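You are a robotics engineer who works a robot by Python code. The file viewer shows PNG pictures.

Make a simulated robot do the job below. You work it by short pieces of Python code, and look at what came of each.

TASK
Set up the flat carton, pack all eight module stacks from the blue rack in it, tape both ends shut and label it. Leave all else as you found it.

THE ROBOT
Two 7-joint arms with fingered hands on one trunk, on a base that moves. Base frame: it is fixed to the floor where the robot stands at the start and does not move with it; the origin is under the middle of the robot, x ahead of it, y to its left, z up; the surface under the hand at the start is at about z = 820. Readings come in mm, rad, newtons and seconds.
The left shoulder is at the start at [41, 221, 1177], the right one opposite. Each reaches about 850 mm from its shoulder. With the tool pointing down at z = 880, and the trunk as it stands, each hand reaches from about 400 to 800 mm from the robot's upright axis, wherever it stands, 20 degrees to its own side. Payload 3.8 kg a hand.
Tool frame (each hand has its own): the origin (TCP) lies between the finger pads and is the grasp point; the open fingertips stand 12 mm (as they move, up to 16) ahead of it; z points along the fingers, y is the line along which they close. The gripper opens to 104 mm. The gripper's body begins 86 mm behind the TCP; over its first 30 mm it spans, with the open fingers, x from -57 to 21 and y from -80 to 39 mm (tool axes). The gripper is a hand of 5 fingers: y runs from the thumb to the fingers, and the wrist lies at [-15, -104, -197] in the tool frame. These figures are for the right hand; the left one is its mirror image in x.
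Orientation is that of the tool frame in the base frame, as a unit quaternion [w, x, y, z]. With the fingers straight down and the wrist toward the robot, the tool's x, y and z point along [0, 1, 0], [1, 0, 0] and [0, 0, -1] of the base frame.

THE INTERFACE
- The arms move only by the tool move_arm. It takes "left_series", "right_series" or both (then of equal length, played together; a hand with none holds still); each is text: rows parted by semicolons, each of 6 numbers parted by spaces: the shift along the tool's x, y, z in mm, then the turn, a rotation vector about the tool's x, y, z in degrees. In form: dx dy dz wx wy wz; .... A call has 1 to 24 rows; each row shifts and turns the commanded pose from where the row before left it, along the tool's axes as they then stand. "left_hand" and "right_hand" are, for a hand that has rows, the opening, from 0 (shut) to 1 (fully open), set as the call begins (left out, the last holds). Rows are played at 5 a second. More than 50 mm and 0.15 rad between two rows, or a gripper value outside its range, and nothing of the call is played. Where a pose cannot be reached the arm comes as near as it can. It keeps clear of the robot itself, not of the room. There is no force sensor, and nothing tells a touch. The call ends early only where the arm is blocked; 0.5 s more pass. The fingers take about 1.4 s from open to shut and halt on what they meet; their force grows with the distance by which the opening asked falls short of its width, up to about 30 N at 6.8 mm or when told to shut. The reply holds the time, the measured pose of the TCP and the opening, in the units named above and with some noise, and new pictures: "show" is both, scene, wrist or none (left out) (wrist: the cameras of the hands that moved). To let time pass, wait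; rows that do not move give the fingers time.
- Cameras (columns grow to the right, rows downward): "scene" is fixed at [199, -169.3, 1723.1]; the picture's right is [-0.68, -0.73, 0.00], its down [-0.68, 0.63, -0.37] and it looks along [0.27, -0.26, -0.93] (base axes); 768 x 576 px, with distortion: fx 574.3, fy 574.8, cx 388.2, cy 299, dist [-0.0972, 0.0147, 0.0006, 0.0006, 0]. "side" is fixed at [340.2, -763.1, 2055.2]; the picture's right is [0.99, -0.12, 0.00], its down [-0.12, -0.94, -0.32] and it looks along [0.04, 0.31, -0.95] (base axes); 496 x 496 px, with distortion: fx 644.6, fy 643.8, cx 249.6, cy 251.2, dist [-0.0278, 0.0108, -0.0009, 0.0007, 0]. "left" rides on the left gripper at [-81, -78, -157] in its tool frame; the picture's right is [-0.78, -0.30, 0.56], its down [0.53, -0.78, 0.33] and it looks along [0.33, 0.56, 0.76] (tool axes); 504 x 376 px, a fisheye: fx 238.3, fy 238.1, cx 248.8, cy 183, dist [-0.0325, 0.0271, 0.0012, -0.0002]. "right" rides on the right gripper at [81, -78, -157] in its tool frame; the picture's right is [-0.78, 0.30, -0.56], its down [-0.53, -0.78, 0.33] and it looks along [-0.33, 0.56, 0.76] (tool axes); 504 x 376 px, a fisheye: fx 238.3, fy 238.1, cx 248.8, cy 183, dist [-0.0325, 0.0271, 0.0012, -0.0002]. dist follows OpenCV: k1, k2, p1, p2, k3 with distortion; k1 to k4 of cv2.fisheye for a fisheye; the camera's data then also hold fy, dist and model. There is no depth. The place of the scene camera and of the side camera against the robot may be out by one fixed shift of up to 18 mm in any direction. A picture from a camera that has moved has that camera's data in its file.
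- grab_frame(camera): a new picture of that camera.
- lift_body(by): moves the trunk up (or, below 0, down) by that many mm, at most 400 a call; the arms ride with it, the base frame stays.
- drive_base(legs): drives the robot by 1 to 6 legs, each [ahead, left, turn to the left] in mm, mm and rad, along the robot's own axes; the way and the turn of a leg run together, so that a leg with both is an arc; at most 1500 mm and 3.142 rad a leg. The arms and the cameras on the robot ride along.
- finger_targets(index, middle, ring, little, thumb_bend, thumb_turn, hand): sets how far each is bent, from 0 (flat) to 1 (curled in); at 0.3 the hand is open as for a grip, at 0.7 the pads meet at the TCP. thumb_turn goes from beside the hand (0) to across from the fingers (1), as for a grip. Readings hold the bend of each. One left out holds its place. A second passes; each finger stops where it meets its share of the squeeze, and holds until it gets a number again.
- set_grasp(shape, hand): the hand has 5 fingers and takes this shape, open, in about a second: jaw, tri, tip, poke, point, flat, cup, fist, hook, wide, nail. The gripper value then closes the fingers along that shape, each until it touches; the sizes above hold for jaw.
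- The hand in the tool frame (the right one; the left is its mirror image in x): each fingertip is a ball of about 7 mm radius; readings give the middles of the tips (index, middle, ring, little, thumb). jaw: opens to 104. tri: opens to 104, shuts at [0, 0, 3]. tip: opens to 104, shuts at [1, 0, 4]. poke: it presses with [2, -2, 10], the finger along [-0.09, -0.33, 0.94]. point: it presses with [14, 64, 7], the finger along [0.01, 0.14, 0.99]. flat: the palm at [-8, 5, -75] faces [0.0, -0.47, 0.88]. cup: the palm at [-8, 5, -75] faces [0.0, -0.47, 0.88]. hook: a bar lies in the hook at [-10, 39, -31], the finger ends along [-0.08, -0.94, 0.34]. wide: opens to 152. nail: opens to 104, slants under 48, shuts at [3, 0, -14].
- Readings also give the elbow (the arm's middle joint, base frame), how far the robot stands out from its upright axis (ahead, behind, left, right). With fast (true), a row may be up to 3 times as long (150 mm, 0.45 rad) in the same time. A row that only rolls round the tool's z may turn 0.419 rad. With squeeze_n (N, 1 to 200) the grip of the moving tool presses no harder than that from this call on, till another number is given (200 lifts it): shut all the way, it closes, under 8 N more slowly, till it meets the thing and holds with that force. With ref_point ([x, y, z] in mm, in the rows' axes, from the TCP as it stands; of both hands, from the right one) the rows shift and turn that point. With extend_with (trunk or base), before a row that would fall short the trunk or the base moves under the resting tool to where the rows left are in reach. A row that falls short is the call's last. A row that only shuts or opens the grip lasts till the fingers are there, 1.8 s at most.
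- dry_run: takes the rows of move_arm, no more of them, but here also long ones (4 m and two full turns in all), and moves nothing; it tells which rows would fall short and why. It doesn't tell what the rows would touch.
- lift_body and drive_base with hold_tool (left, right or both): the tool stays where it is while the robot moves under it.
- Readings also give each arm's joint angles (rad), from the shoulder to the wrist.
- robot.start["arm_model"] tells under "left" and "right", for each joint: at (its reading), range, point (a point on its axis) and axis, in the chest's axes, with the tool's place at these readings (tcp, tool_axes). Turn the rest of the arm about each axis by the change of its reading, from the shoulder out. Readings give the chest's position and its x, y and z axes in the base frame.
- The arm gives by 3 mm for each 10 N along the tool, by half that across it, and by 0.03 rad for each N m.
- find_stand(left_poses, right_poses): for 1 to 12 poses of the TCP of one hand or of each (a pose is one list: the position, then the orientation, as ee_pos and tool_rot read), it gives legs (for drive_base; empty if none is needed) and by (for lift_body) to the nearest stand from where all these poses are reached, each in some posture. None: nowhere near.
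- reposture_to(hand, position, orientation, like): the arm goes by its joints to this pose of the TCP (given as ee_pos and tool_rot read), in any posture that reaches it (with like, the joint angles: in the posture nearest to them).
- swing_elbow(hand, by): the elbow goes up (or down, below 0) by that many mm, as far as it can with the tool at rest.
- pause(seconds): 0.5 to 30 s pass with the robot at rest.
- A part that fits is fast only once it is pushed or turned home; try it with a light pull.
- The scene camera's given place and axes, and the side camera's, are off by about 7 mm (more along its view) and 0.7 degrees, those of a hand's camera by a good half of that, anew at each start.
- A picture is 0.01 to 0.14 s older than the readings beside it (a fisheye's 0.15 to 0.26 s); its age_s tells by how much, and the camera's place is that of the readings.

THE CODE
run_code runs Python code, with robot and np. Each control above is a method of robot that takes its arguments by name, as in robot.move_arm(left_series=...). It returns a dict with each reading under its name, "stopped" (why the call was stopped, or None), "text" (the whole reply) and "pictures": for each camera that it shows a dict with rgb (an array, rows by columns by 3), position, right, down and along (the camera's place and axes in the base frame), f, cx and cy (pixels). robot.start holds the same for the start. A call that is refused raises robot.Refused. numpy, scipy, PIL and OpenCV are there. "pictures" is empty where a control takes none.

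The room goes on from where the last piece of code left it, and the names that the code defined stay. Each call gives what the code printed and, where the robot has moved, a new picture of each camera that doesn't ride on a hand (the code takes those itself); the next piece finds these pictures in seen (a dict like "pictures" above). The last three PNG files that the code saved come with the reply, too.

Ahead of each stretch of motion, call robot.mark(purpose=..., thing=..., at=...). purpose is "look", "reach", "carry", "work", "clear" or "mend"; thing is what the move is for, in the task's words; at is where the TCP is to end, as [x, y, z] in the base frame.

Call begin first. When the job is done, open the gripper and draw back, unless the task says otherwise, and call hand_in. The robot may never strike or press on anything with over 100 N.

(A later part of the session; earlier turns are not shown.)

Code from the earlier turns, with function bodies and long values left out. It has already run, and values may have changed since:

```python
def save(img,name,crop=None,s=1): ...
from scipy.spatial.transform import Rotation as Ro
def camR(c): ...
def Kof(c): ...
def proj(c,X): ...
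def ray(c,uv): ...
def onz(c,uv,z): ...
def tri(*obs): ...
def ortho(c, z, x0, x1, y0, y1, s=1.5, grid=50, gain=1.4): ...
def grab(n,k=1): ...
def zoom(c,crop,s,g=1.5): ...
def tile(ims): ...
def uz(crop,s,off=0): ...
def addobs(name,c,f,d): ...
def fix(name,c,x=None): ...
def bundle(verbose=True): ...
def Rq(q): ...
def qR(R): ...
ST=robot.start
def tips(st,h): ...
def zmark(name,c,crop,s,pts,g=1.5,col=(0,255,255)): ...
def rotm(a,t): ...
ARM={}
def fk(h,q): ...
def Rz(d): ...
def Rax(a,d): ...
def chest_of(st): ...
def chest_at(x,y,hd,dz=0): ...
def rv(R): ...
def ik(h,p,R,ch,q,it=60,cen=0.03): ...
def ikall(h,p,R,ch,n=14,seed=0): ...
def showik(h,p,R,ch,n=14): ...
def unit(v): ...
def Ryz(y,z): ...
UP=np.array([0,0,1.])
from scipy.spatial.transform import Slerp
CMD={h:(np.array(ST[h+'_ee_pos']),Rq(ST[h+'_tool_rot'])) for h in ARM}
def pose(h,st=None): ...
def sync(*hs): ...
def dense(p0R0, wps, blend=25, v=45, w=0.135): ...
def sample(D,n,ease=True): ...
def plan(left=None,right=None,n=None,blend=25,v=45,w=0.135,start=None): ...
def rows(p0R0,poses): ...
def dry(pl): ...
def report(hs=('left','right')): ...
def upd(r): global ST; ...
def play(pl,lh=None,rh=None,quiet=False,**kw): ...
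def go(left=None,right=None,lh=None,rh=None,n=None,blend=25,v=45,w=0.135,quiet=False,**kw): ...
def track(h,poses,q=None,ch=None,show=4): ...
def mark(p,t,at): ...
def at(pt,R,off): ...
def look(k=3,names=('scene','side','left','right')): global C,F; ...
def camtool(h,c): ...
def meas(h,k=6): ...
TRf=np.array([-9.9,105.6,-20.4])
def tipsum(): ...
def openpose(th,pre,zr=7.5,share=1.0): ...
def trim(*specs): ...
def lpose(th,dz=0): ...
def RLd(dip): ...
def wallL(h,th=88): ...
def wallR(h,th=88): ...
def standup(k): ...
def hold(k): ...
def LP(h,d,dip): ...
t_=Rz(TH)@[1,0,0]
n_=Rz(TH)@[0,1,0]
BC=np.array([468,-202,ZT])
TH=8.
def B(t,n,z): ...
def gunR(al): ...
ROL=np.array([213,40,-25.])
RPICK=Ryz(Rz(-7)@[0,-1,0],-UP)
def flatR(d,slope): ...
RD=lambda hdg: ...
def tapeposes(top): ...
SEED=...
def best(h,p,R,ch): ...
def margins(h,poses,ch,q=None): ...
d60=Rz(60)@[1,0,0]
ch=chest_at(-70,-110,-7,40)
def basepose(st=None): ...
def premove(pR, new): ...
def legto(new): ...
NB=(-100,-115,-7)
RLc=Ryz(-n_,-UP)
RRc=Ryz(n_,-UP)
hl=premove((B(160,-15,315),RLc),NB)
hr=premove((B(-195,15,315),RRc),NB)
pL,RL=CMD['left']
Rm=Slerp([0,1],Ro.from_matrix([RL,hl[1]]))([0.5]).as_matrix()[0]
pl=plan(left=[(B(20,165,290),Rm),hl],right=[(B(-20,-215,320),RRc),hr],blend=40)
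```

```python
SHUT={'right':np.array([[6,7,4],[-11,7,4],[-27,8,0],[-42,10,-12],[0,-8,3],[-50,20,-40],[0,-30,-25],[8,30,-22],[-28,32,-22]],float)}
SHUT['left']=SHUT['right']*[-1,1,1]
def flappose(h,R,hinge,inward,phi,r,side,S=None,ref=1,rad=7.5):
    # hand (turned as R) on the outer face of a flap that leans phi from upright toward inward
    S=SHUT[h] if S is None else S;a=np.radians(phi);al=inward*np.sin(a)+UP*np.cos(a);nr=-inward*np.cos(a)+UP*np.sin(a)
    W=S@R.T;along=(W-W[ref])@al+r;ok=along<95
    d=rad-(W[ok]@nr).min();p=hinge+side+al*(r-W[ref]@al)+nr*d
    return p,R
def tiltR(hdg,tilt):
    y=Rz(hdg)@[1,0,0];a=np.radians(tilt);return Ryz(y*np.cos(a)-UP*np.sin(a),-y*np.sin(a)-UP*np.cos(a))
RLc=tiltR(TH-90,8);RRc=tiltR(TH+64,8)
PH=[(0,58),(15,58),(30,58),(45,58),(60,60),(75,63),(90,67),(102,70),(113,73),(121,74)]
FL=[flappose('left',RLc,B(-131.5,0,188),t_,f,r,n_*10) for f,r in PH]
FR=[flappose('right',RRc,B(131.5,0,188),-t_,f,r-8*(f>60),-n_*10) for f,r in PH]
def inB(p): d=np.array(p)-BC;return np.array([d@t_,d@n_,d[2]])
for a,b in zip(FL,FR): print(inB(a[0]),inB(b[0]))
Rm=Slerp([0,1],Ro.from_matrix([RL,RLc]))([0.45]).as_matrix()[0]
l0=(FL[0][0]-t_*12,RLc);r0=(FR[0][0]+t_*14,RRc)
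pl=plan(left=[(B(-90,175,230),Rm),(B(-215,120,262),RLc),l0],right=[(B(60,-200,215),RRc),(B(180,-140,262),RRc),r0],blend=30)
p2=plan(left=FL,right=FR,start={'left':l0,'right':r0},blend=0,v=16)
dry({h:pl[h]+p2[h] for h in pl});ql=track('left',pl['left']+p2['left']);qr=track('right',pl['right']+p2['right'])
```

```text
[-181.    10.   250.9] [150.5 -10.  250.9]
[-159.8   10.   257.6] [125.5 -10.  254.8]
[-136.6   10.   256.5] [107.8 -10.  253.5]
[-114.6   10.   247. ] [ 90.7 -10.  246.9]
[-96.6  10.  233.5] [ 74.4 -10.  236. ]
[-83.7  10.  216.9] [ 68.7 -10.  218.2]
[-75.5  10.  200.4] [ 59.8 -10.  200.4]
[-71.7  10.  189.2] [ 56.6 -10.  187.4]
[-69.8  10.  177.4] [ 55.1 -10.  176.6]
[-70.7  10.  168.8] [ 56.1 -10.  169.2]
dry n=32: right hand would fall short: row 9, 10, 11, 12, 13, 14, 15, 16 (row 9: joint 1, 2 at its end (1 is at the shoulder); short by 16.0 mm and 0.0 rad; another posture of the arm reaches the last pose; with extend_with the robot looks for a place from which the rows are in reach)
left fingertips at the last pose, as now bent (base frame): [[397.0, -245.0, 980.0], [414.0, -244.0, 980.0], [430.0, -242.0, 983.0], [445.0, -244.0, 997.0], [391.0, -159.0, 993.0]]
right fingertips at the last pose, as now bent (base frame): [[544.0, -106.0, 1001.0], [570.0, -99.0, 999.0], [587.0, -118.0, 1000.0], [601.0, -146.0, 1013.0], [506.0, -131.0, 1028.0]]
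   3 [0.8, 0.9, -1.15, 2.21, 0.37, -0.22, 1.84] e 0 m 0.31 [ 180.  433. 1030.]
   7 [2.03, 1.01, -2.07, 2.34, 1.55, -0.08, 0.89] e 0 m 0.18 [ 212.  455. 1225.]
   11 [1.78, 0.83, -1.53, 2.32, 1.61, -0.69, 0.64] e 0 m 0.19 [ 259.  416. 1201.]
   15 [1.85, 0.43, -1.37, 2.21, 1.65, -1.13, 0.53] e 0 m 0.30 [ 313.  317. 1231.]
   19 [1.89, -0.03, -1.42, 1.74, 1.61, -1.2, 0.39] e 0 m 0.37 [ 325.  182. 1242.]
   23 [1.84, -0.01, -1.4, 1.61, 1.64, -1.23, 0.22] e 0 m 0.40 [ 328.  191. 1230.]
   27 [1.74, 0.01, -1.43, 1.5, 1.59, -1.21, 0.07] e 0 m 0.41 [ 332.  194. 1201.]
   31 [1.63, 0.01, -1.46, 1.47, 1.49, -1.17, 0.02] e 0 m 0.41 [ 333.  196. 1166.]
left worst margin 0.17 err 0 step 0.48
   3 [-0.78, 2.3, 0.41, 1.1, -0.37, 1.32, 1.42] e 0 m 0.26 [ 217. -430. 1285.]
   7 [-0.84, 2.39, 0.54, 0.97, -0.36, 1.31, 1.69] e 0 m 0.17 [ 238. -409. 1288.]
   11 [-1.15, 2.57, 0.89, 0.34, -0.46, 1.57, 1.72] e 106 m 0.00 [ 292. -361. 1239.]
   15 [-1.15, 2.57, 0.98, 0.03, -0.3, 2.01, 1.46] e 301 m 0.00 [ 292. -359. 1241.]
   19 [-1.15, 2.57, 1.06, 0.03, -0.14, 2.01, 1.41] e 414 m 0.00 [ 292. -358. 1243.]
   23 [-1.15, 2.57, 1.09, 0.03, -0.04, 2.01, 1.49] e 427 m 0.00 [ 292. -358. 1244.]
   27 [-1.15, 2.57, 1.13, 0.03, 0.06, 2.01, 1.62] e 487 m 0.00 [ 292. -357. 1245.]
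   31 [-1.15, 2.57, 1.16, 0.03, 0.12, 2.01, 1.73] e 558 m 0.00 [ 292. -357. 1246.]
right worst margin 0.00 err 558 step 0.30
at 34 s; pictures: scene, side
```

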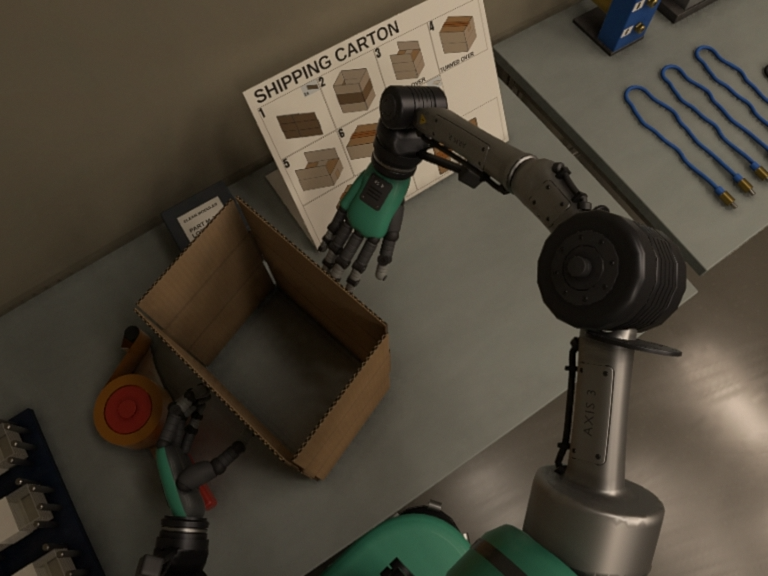

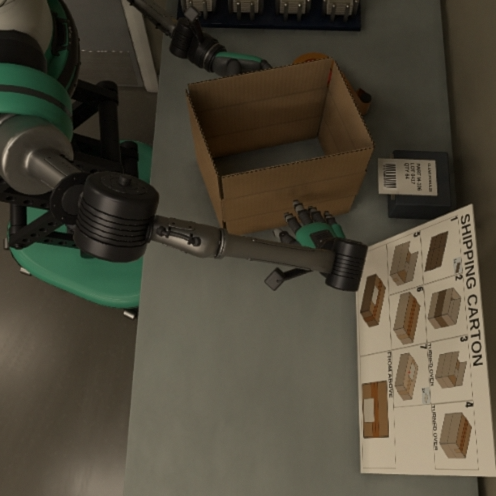

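```python
ch=chest_of(ST)
for nm,(p,R) in dict(far=r0,end=FR[-1],longf=(B(40,-70,260),tiltR(TH+90,0)),hold=(B(30,0,203),tiltR(TH+90,0))).items():
    print(nm);showik('right',p,R,ch,24)
def jsweep(h,q0,q1,ch):
    P=np.array([ch[0]+ch[1]@fk(h,q0+(q1-q0)*s)[0] for s in np.linspace(0,1,21)]);d=P[-1]-P[0]
    s=np.clip((P-P[0])@d/(d@d+1e-9),0,1);return np.linalg.norm(P-P[0]-s[:,None]*d,axis=1).max(),min(P[0,2],P[-1,2])-P[:,2].min(),P
for pa,pb in [((450,-450,1170),(600,-330,1170)),((400,-480,1170),(520,-400,1170)),((350,-540,1000),(420,-520,1050))]:
    pl=plan(right=[(np.array(pa,float),RRc)]);qa=track('right',pl['right'],show=0)
    for r in ikall('right',np.array(pb,float),RRc,ch,24):
        if r[0][1]<1.5:
            a,b,P=jsweep('right',qa,r[0],ch);print(pa,pb,np.round(qa,1),np.round(r[0],2).tolist(),'dev %.0f sink %.0f'%(a,b),P[10].round())
```

```text
far
   right [1.79, 0.5, -1.42, 0.81, -1.23, 1.48, 2.22] margin 0.53 elbow [ 309. -336. 1213.]
   right [1.7, 0.48, -1.2, 0.82, 1.72, -1.55, -0.9] margin 0.45 elbow [ 312. -332. 1195.]
   right [1.97, -0.34, 1.86, 0.82, -1.39, -1.69, -1.66] margin 0.06 elbow [ 316. -150. 1253.]
end
   right [1.49, 0.95, -1.26, 1.58, -1.37, 1.33, 2.48] margin 0.52 elbow [ 233. -442. 1151.]
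   right [1.19, 0.84, -0.83, 1.58, 1.55, -1.52, -0.65] margin 0.48 elbow [ 237. -423. 1096.]
   right [-0.92, 2.28, 0.89, 1.58, 2.31, -0.96, -0.86] margin 0.23 elbow [ 229. -428. 1268.]
longf
   right [1.85, 0.95, -1.53, 1.26, -0.89, 1.62, 1.83] margin 0.39 elbow [ 233. -441. 1212.]
   right [1.65, 0.92, -1.22, 1.26, 2.09, -1.71, -1.25] margin 0.30 elbow [ 239. -437. 1182.]
   right [-0.94, 2.25, 1.05, 1.26, 2.54, -1.49, -1.45] margin 0.21 elbow [ 224. -433. 1267.]
hold
   right [1.64, 0.95, -1.4, 1.5, -1.01, 1.45, 1.98] margin 0.56 elbow [ 234. -442. 1176.]
   right [1.37, 0.89, -1.0, 1.5, 1.94, -1.59, -1.09] margin 0.42 elbow [ 239. -432. 1130.]
   right [-0.77, 2.37, 0.68, 1.5, -0.37, 1.16, 1.63] margin 0.19 elbow [ 228. -411. 1301.]
right worst margin 0.29 err 0 step 0.13
(450, -450, 1170) (600, -330, 1170) [-0.2  2.2  0.3  1.2 -0.5  1.6  1.8] [2.02, 0.58, -1.54, 0.52, -1.12, 1.77, 1.96] dev 199 sink 179 [ 423. -551. 1004.]
(450, -450, 1170) (600, -330, 1170) [-0.2  2.2  0.3  1.2 -0.5  1.6  1.8] [1.95, 0.57, -1.28, 0.52, 1.8, -1.82, -1.16] dev 409 sink 169 [ 535. -849. 1134.]
(450, -450, 1170) (600, -330, 1170) [-0.2  2.2  0.3  1.2 -0.5  1.6  1.8] [2.09, 0.04, 1.77, 0.52, -1.44, -1.91, -1.67] dev 650 sink 215 [  147. -1009.  1303.]
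right worst margin 0.30 err 0 step 0.15
(400, -480, 1170) (520, -400, 1170) [ 0.1  2.1  0.   1.3 -0.5  1.6  1.7] [2.12, 1.0, -1.62, 1.01, -1.05, 1.76, 2.04] dev 115 sink 111 [ 394. -525. 1064.]
(400, -480, 1170) (520, -400, 1170) [ 0.1  2.1  0.   1.3 -0.5  1.6  1.7] [1.99, 0.99, -1.4, 1.01, 1.98, -1.82, -1.08] dev 336 sink 76 [ 553. -771. 1237.]
(400, -480, 1170) (520, -400, 1170) [ 0.1  2.1  0.   1.3 -0.5  1.6  1.7] [2.34, -0.01, 2.03, 1.01, 1.24, 1.86, 1.11] dev 510 sink 119 [ -45. -586. 1396.]
(400, -480, 1170) (520, -400, 1170) [ 0.1  2.1  0.   1.3 -0.5  1.6  1.7] [2.31, -0.03, 1.96, 1.01, -1.84, -1.89, -2.05] dev 631 sink 151 [  48. -934. 1430.]
right worst margin 0.33 err 0 step 0.27
(350, -540, 1000) (420, -520, 1050) [ 0.3  2.  -0.6  1.5 -0.6  1.3  1.4] [1.73, 1.46, -1.38, 1.28, -1.13, 1.71, 1.79] dev 16 sink 6 [ 355. -547.  995.]
(350, -540, 1000) (420, -520, 1050) [ 0.3  2.  -0.6  1.5 -0.6  1.3  1.4] [2.27, 0.18, 1.99, 1.28, 1.14, 1.72, 0.64] dev 625 sink 0 [  -8. -501. 1511.]
(350, -540, 1000) (420, -520, 1050) [ 0.3  2.  -0.6  1.5 -0.6  1.3  1.4] [2.24, 0.17, 1.96, 1.28, -1.97, -1.74, -2.51] dev 707 sink 0 [  38. -805. 1577.]
(350, -540, 1000) (420, -520, 1050) [ 0.3  2.  -0.6  1.5 -0.6  1.3  1.4] [1.42, 1.44, -1.02, 1.28, -1.18, 1.75, 1.81] dev 10 sink 0 [ 361. -546. 1004.]
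(350, -540, 1000) (420, -520, 1050) [ 0.3  2.  -0.6  1.5 -0.6  1.3  1.4] [1.34, 1.44, -0.92, 1.28, 1.95, -1.76, -1.33] dev 275 sink 0 [ 531. -750. 1152.]
at 34 s; pictures: none, as the robot has not moved
```

```python
mark('reach','the near short flap of the carton',l0[0])
upd(robot.set_grasp(shape='jaw',hand='right'))
pl=plan(left=[(B(-70,180,215),Rm),(B(-205,130,262),RLc),(l0[0]-t_*8+n_*20,RLc)],right=[(np.array([365,-550,1010.]),RRc)],blend=35)
dry(pl);play(pl,lh=0,rh=0)
mark('reach','the far short flap of the carton',r0[0])
pt=np.array([430,-520,1070.])
r=upd(robot.reposture_to(hand='right',position=pt.tolist(),orientation=qR(RRc),like=[1.7,1.4,-1.4,1.3,-1.13,1.71,1.79]));CMD['right']=(pt,RRc);report();print(r['text'][:300])
pl=plan(left=[l0],right=[(B(150,-175,262),RRc),(B(180,-90,258),RRc),r0],blend=30)
p2=plan(left=FL,right=FR,start={'left':l0,'right':r0},blend=0,v=16)
dry({h:pl[h]+p2[h] for h in pl});ql=track('left',pl['left']+p2['left']);qr=track('right',pl['right']+p2['right'])
```

```text
dry n=19: every row is in reach
left fingertips at the last pose, as now bent (base frame): [[265.0, -243.0, 1062.0], [282.0, -242.0, 1062.0], [298.0, -240.0, 1065.0], [314.0, -242.0, 1079.0], [259.0, -157.0, 1075.0]]
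right fingertips at the last pose, as now bent (base frame): [[377.0, -492.0, 1000.0], [393.0, -497.0, 998.0], [408.0, -501.0, 1002.0], [425.0, -506.0, 1021.0], [344.0, -604.0, 1016.0]]
left tcp [ 264.  -200.8 1070.5] err [-0.8 -0.5 -0.9] rot [0.2 0.1 0.1] w 0.0 q [2.82, -0.14, -2.05, 1.82, -0.23, 0.53, 2.88]
right tcp [ 365.1 -549.2 1008.2] err [ 0.1  0.8 -1.8] rot [ 0.2 -0.  -0. ] w 0.1 q [0.06, 2.09, -0.45, 1.39, -0.41, 1.33, 1.33]
left tcp [ 265.  -200.9 1070.2] err [ 0.2 -0.6 -1.2] rot [0.2 0.1 0.1] w 0.0 q [2.81, -0.15, -2.05, 1.83, -0.23, 0.52, 2.88]
right tcp [ 430.6 -519.5 1069.2] err [ 0.6  0.5 -0.8] rot [-0.1 -0.1  0.3] w 0.1 q [1.66, 1.4, -1.23, 1.21, -1.18, 1.78, 1.81]
time_s: 43.0
left_ee_pos: [265.0, -200.9, 1070.2]
left_tool_rot: [-0.071, 0.995, 0.07, -0.006]
left_width: 0.0
left_shape: jaw
left_bend: [0.72, 0.71, 0.71, 0.71, 0.76, 1.0]
left_fingertips: [[-7.0, -0.7, 3.0], [9.1, 3.5, 4.1], [27.6, 3.6, 0.4], [41.9, 6.4, -12.1], [-1.1, 9.2, -2.9]]
left_joint angl
dry n=23: right hand would fall short: row 6, 7 (row 6: the arm is stretched; short by 3.0 mm and 0.0 rad; another posture of the arm reaches the last pose; with extend_with the robot looks for a place from which the rows are in reach)
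left fingertips at the last pose, as now bent (base frame): [[390.0, -202.0, 987.0], [407.0, -204.0, 986.0], [425.0, -202.0, 990.0], [440.0, -205.0, 1001.0], [398.0, -212.0, 992.0]]
right fingertips at the last pose, as now bent (base frame): [[519.0, -203.0, 988.0], [535.0, -206.0, 986.0], [552.0, -209.0, 989.0], [568.0, -211.0, 1001.0], [529.0, -196.0, 991.0]]
   3 [2.88, -0.2, -2.09, 1.8, -0.04, 0.52, 2.73] e 0 m 0.09 [ 159.  138. 1435.]
   7 [2.86, -0.22, -2.09, 1.76, -0.05, 0.53, 2.74] e 0 m 0.11 [ 162.  133. 1431.]
   11 [2.83, -0.23, -2.11, 1.72, -0.07, 0.55, 2.73] e 0 m 0.14 [ 171.  131. 1426.]
   15 [2.66, -0.19, -2.16, 1.58, -0.2, 0.63, 2.71] e 0 m 0.21 [ 214.  142. 1403.]
   19 [2.48, -0.2, -2.21, 1.49, -0.33, 0.61, 2.68] e 0 m 0.21 [ 252.  141. 1368.]
   22 [2.4, -0.22, -2.24, 1.48, -0.37, 0.55, 2.67] e 0 m 0.18 [ 266.  136. 1349.]
left worst margin 0.09 err 0 step 0.11
   3 [1.83, 0.97, -1.45, 0.9, -1.17, 1.67, 1.89] e 0 m 0.33 [ 228. -446. 1210.]
   7 [1.86, 0.28, -1.47, 0.08, -1.2, 1.67, 1.76] e 8 m 0.05 [ 326. -274. 1233.]
   11 [1.9, -0.4, -1.52, 0.03, -1.33, 1.93, 1.04] e 633 m 0.00 [ 293.  -80. 1238.]
   15 [1.87, -0.4, -1.57, 0.03, -1.4, 2.01, 0.74] e 695 m 0.00 [ 295.  -80. 1228.]
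   19 [1.77, -0.4, -1.58, 0.03, -1.43, 2.01, 0.37] e 807 m 0.00 [ 299.  -80. 1201.]
   22 [1.71, -0.4, -1.57, 0.03, -1.42, 2.01, 0.19] e 867 m 0.00 [ 300.  -80. 1187.]
right worst margin 0.00 err 867 step 0.69
at 43 s; pictures: scene, side
```

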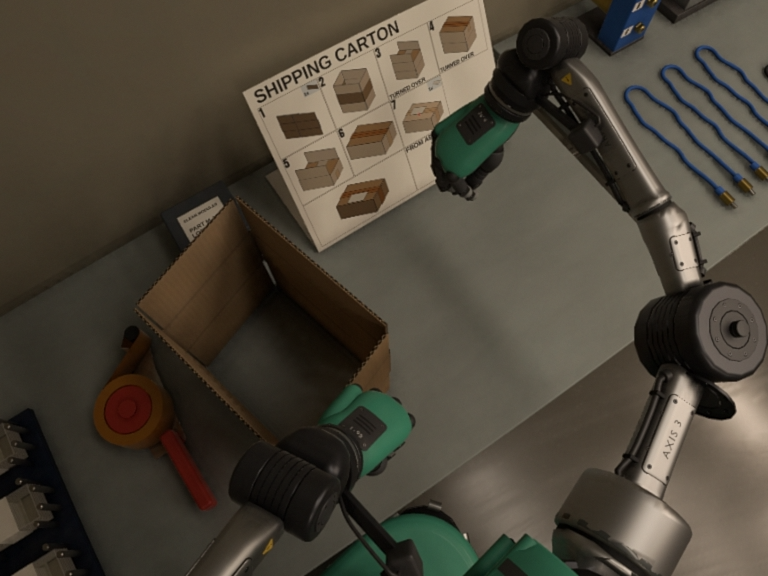

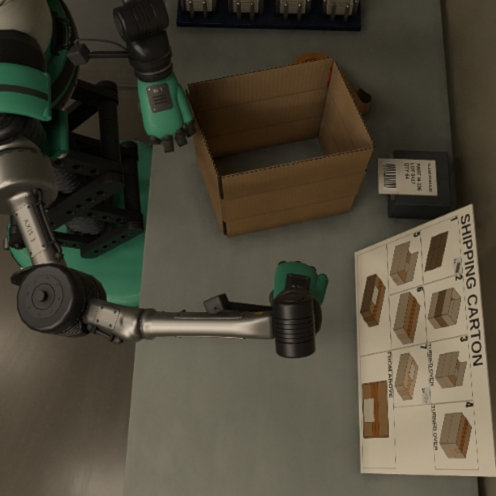

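```python
SHUT={h:np.r_[np.array(ST[h+'_fingertips']),SHUT[h][5:]] for h in ARM};print(SHUT['right'][:5])
FL=[flappose('left',RLc,B(-131.5,0,188),t_,f,r,n_*10) for f,r in PH]
FR=[flappose('right',tiltR(TH+40+24*min(f/100,1),8),B(131.5,0,188),-t_,f,r-8*min(1,f/90),-n_*10) for f,r in PH]
l0=(FL[0][0]-t_*10,RLc);r0=(FR[0][0]+t_*14,FR[0][1])
pl=plan(left=[l0],right=[(B(110,-140,318),r0[1]),(B(178,-35,305),r0[1]),r0],blend=25)
p2=plan(left=FL,right=FR,start={'left':l0,'right':r0},blend=0,v=16)
print([inB(x[0]).round().tolist() for x in FR])
r=dry({h:pl[h]+p2[h] for h in pl})
if 'every row' in r['text']:
    play(pl)
    mark('work','fold in the short flaps',FR[-1][0])
    play(plan(left=FL[:5],right=FR[:5],blend=0,v=18))
    look(3)
    save(tile([zoom(C['left'],(0,0,504,376),1.55,1.6),zoom(C['right'],(0,0,504,376),1.55)]),'a.png')
    save(tile([zoom(C['scene'],(100,150,450,520),2.2),zoom(C['side'],(150,30,400,280),3.1)]),'b.png')
```

```text
[[  5.6  -1.3   2. ]
 [ -9.5   1.9   3.4]
 [-27.    4.3   0.3]
 [-42.6   5.1 -12.2]
 [ -0.7   8.5  -2.4]]
[[159.0, -10.0, 250.0], [133.0, -10.0, 253.0], [111.0, -10.0, 249.0], [96.0, -10.0, 241.0], [82.0, -10.0, 230.0], [71.0, -10.0, 215.0], [63.0, -10.0, 199.0], [60.0, -10.0, 187.0], [58.0, -10.0, 177.0], [59.0, -10.0, 170.0]]
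dry n=24: every row is in reach
left fingertips at the last pose, as now bent (base frame): [[391.0, -202.0, 984.0], [407.0, -204.0, 983.0], [425.0, -202.0, 987.0], [441.0, -204.0, 998.0], [398.0, -212.0, 989.0]]
right fingertips at the last pose, as now bent (base frame): [[521.0, -203.0, 988.0], [537.0, -205.0, 987.0], [554.0, -208.0, 989.0], [570.0, -211.0, 1001.0], [531.0, -196.0, 992.0]]
left tcp [ 278.9 -220.  1070. ] err [ 1.3 -1.3 -1. ] rot [0.2 0.1 0.1] w 0.0 q [2.69, -0.16, -2.0, 1.73, -0.44, 0.58, 3.01]
right tcp [ 641.2 -185.7 1070.6] err [0.4 2.1 0.5] rot [0.1 0.1 0. ] w 0.1 q [1.78, 0.59, -1.42, 1.02, -1.41, 1.33, 2.73]
left tcp [ 373.8 -205.5 1056.7] err [ 1.7 -0.1  1.9] rot [-0.2  0.  -0.1] w 0.0 q [2.33, -0.06, -1.95, 1.51, -0.79, 0.77, 3.0]
right tcp [ 550.2 -197.5 1053.3] err [-0.5  3.   2.6] rot [ 0.2 -0.1  0.1] w 0.1 q [1.72, 0.89, -1.38, 1.49, -1.32, 1.34, 2.65]
at 48 s; pictures: scene, side, a.png, b.png
```

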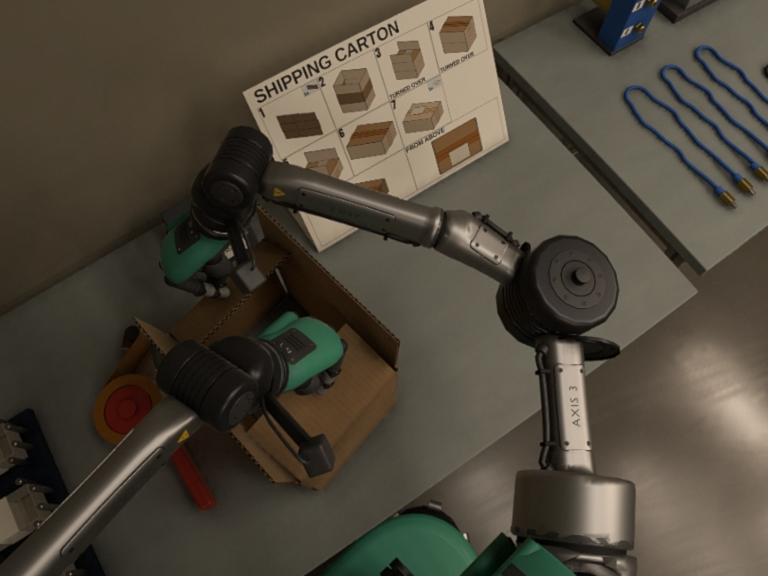

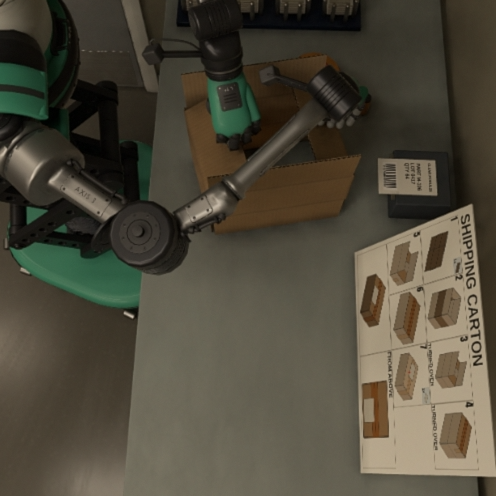

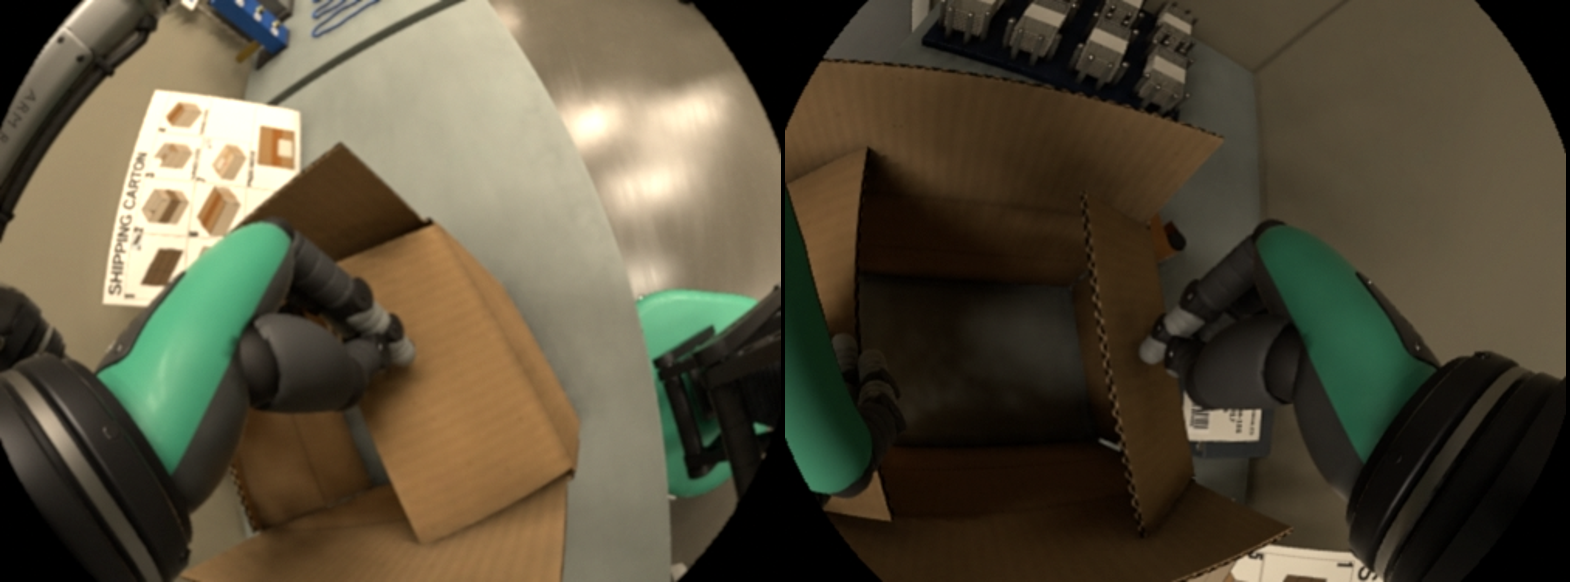

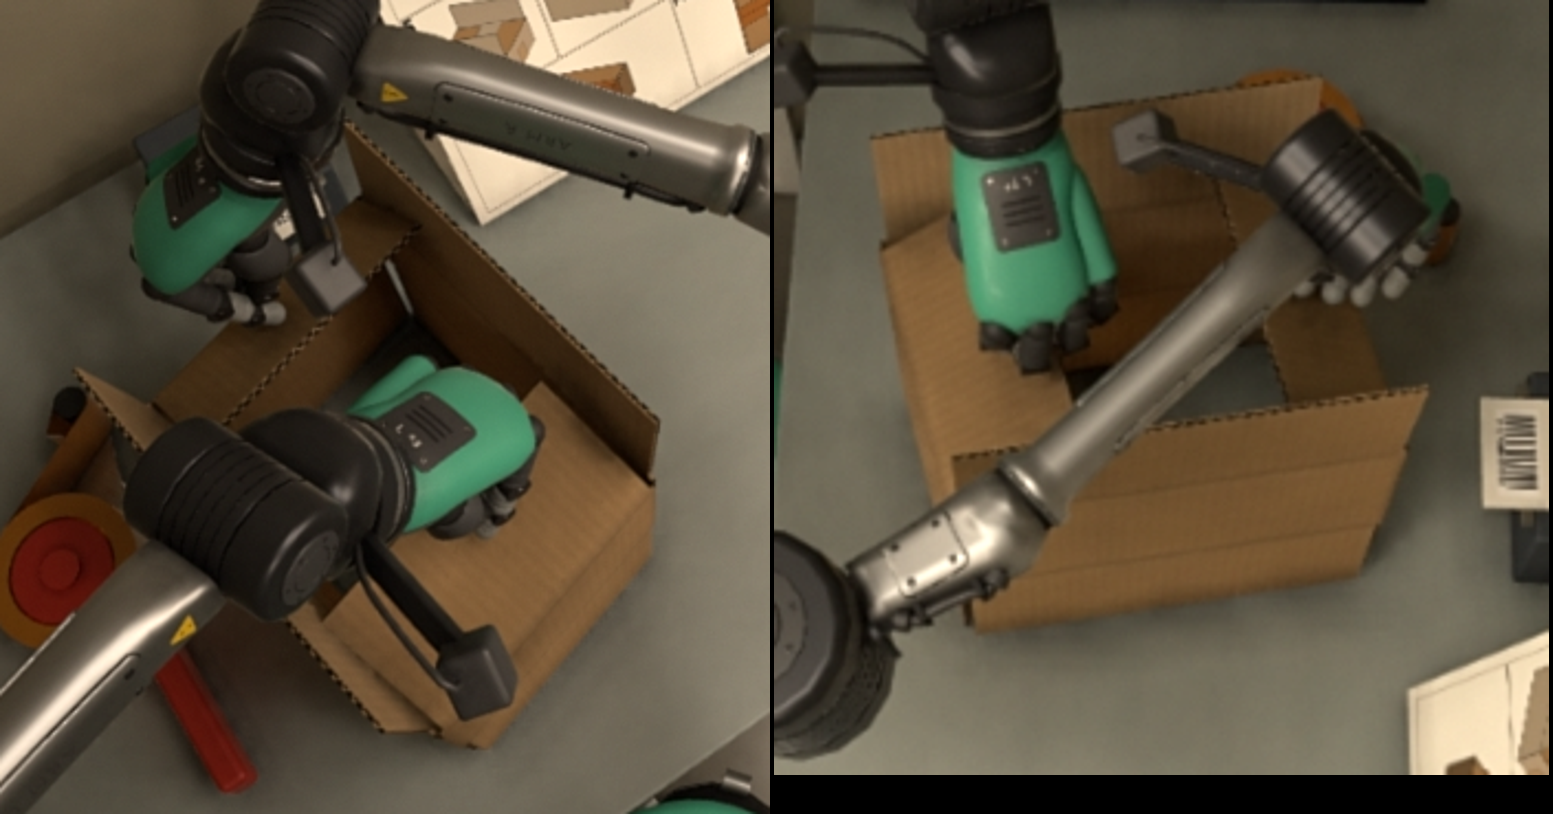

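```python
play(plan(left=FL[5:7],right=FR[5:7],blend=0,v=10))
look(3)
save(tile([zoom(C['left'],(0,0,504,376),1.55,1.6),zoom(C['right'],(0,0,504,376),1.55)]),'a.png')
save(tile([zoom(C['scene'],(100,150,450,520),2.2),zoom(C['side'],(150,30,400,280),3.1)]),'b.png')
```

```text
left tcp [ 394.1 -202.  1021.9] err [0.4 0.3 1.4] rot [-0.1  0.1  0.2] w 0.0 q [2.19, -0.05, -1.95, 1.46, -0.92, 0.77, 3.0]
right tcp [ 531.6 -203.  1022.3] err [-0.6  0.1  2.7] rot [ 0.  -0.2 -0.1] w 0.1 q [1.65, 0.94, -1.38, 1.55, -1.3, 1.31, 2.52]
at 49 s; pictures: scene, side, a.png, b.png
```

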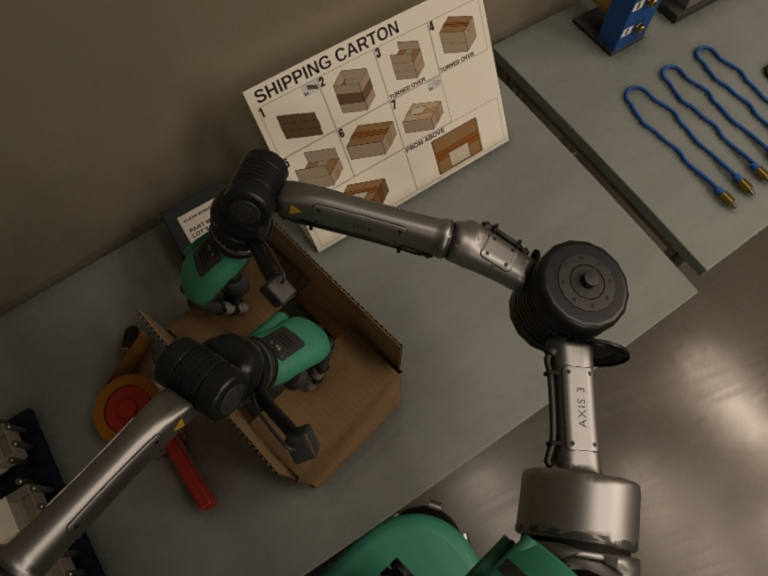

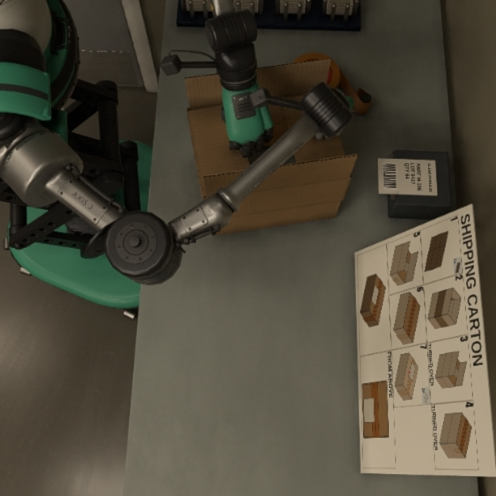

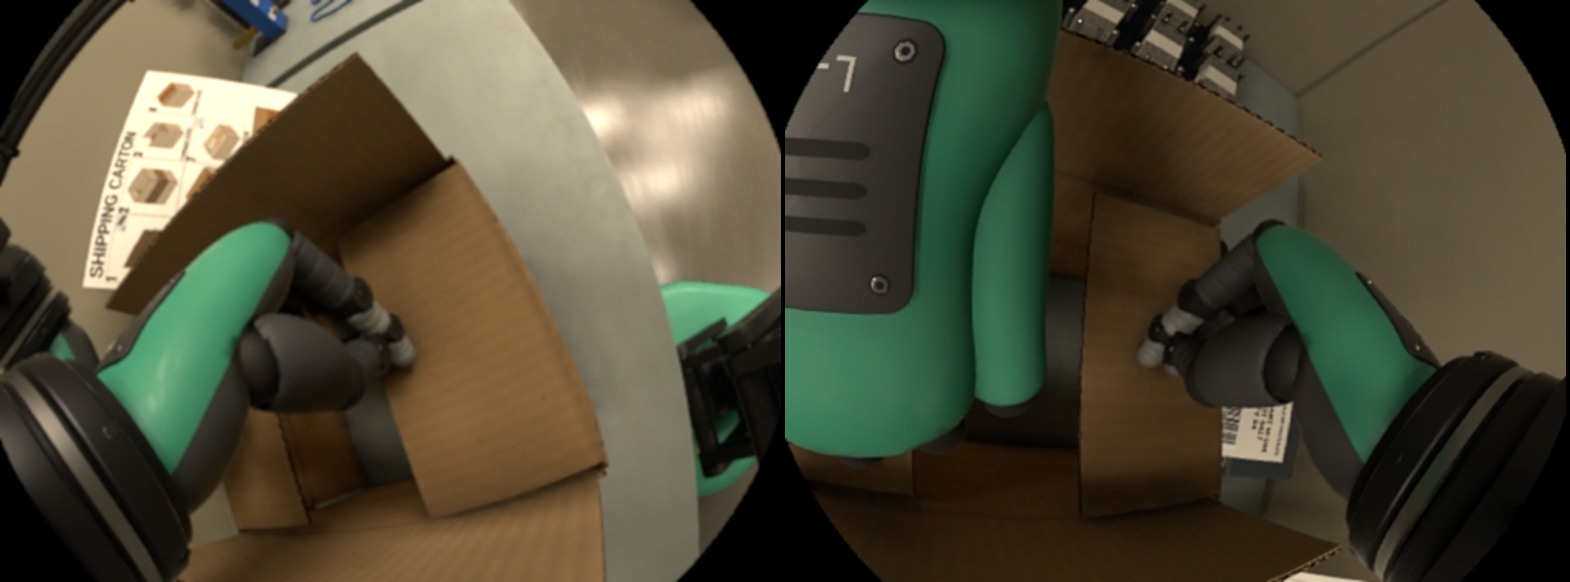

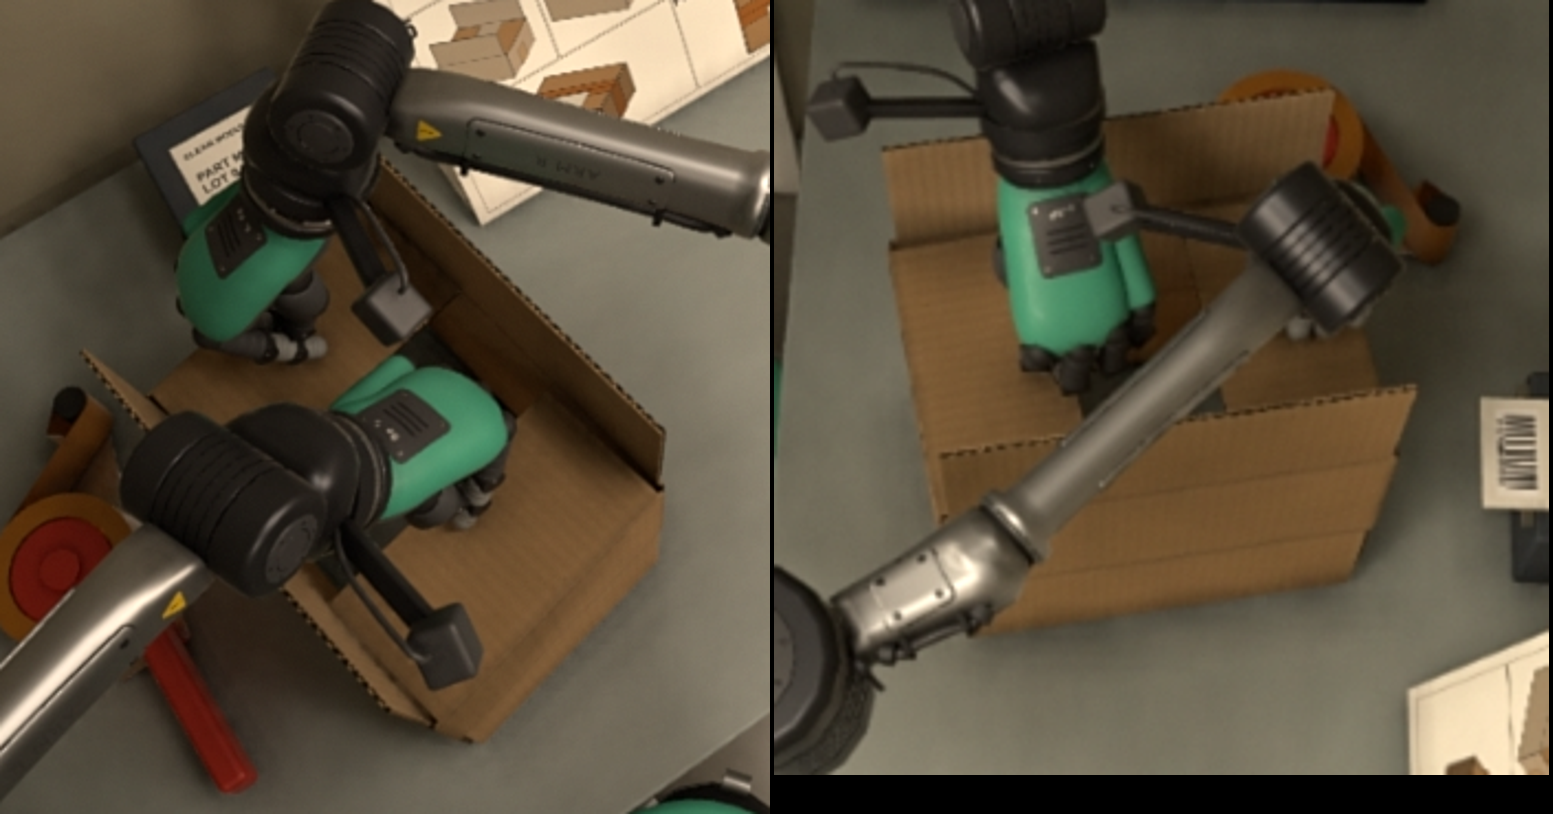

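```python
play(plan(left=FL[7:],right=FR[7:],blend=0,v=12))
look(2);Cb=C
mark('clear','the folded short flaps',B(-75,30,300))
go(left=[(B(-75,10,205),RLc),(B(-80,20,305),RLc)],right=[(B(65,-10,205),FR[-1][1]),(B(75,-30,305),FR[-1][1])],blend=10)
look(4)
save(tile([zoom(Cb['left'],(0,0,504,376),1.55,1.6),zoom(Cb['right'],(0,0,504,376),1.55)]),'a.png')
save(tile([zoom(C['left'],(0,0,504,376),1.55,1.6),zoom(C['right'],(0,0,504,376),1.55)]),'b.png')
save(tile([zoom(C['scene'],(100,150,450,520),2.2),zoom(C['side'],(150,30,400,280),3.1)]),'c.png')
```

```text
left tcp [ 397.8 -201.8  989.1] err [0.3 0.  1.9] rot [-0.1  0.   0. ] w 0.0 q [2.14, -0.06, -1.98, 1.47, -0.97, 0.72, 3.01]
right tcp [ 525.9 -202.   996.1] err [-1.5  1.7  6.1] rot [-0.  -0.8 -0.1] w 0.1 q [1.6, 0.96, -1.39, 1.58, -1.31, 1.27, 2.47]
left tcp [ 386.  -194.4 1125.2] err [ 0.  -1.1 -0.3] rot [0.  0.1 0.1] w 0.0 q [2.32, 0.01, -1.8, 1.42, -0.83, 0.98, 2.99]
right tcp [ 546.9 -221.  1125. ] err [ 0.5  0.3 -0.5] rot [ 0.1  0.1 -0.1] w 0.1 q [1.84, 0.84, -1.34, 1.32, -1.21, 1.55, 2.44]
at 52 s; pictures: scene, side, a.png, b.png, c.png
```

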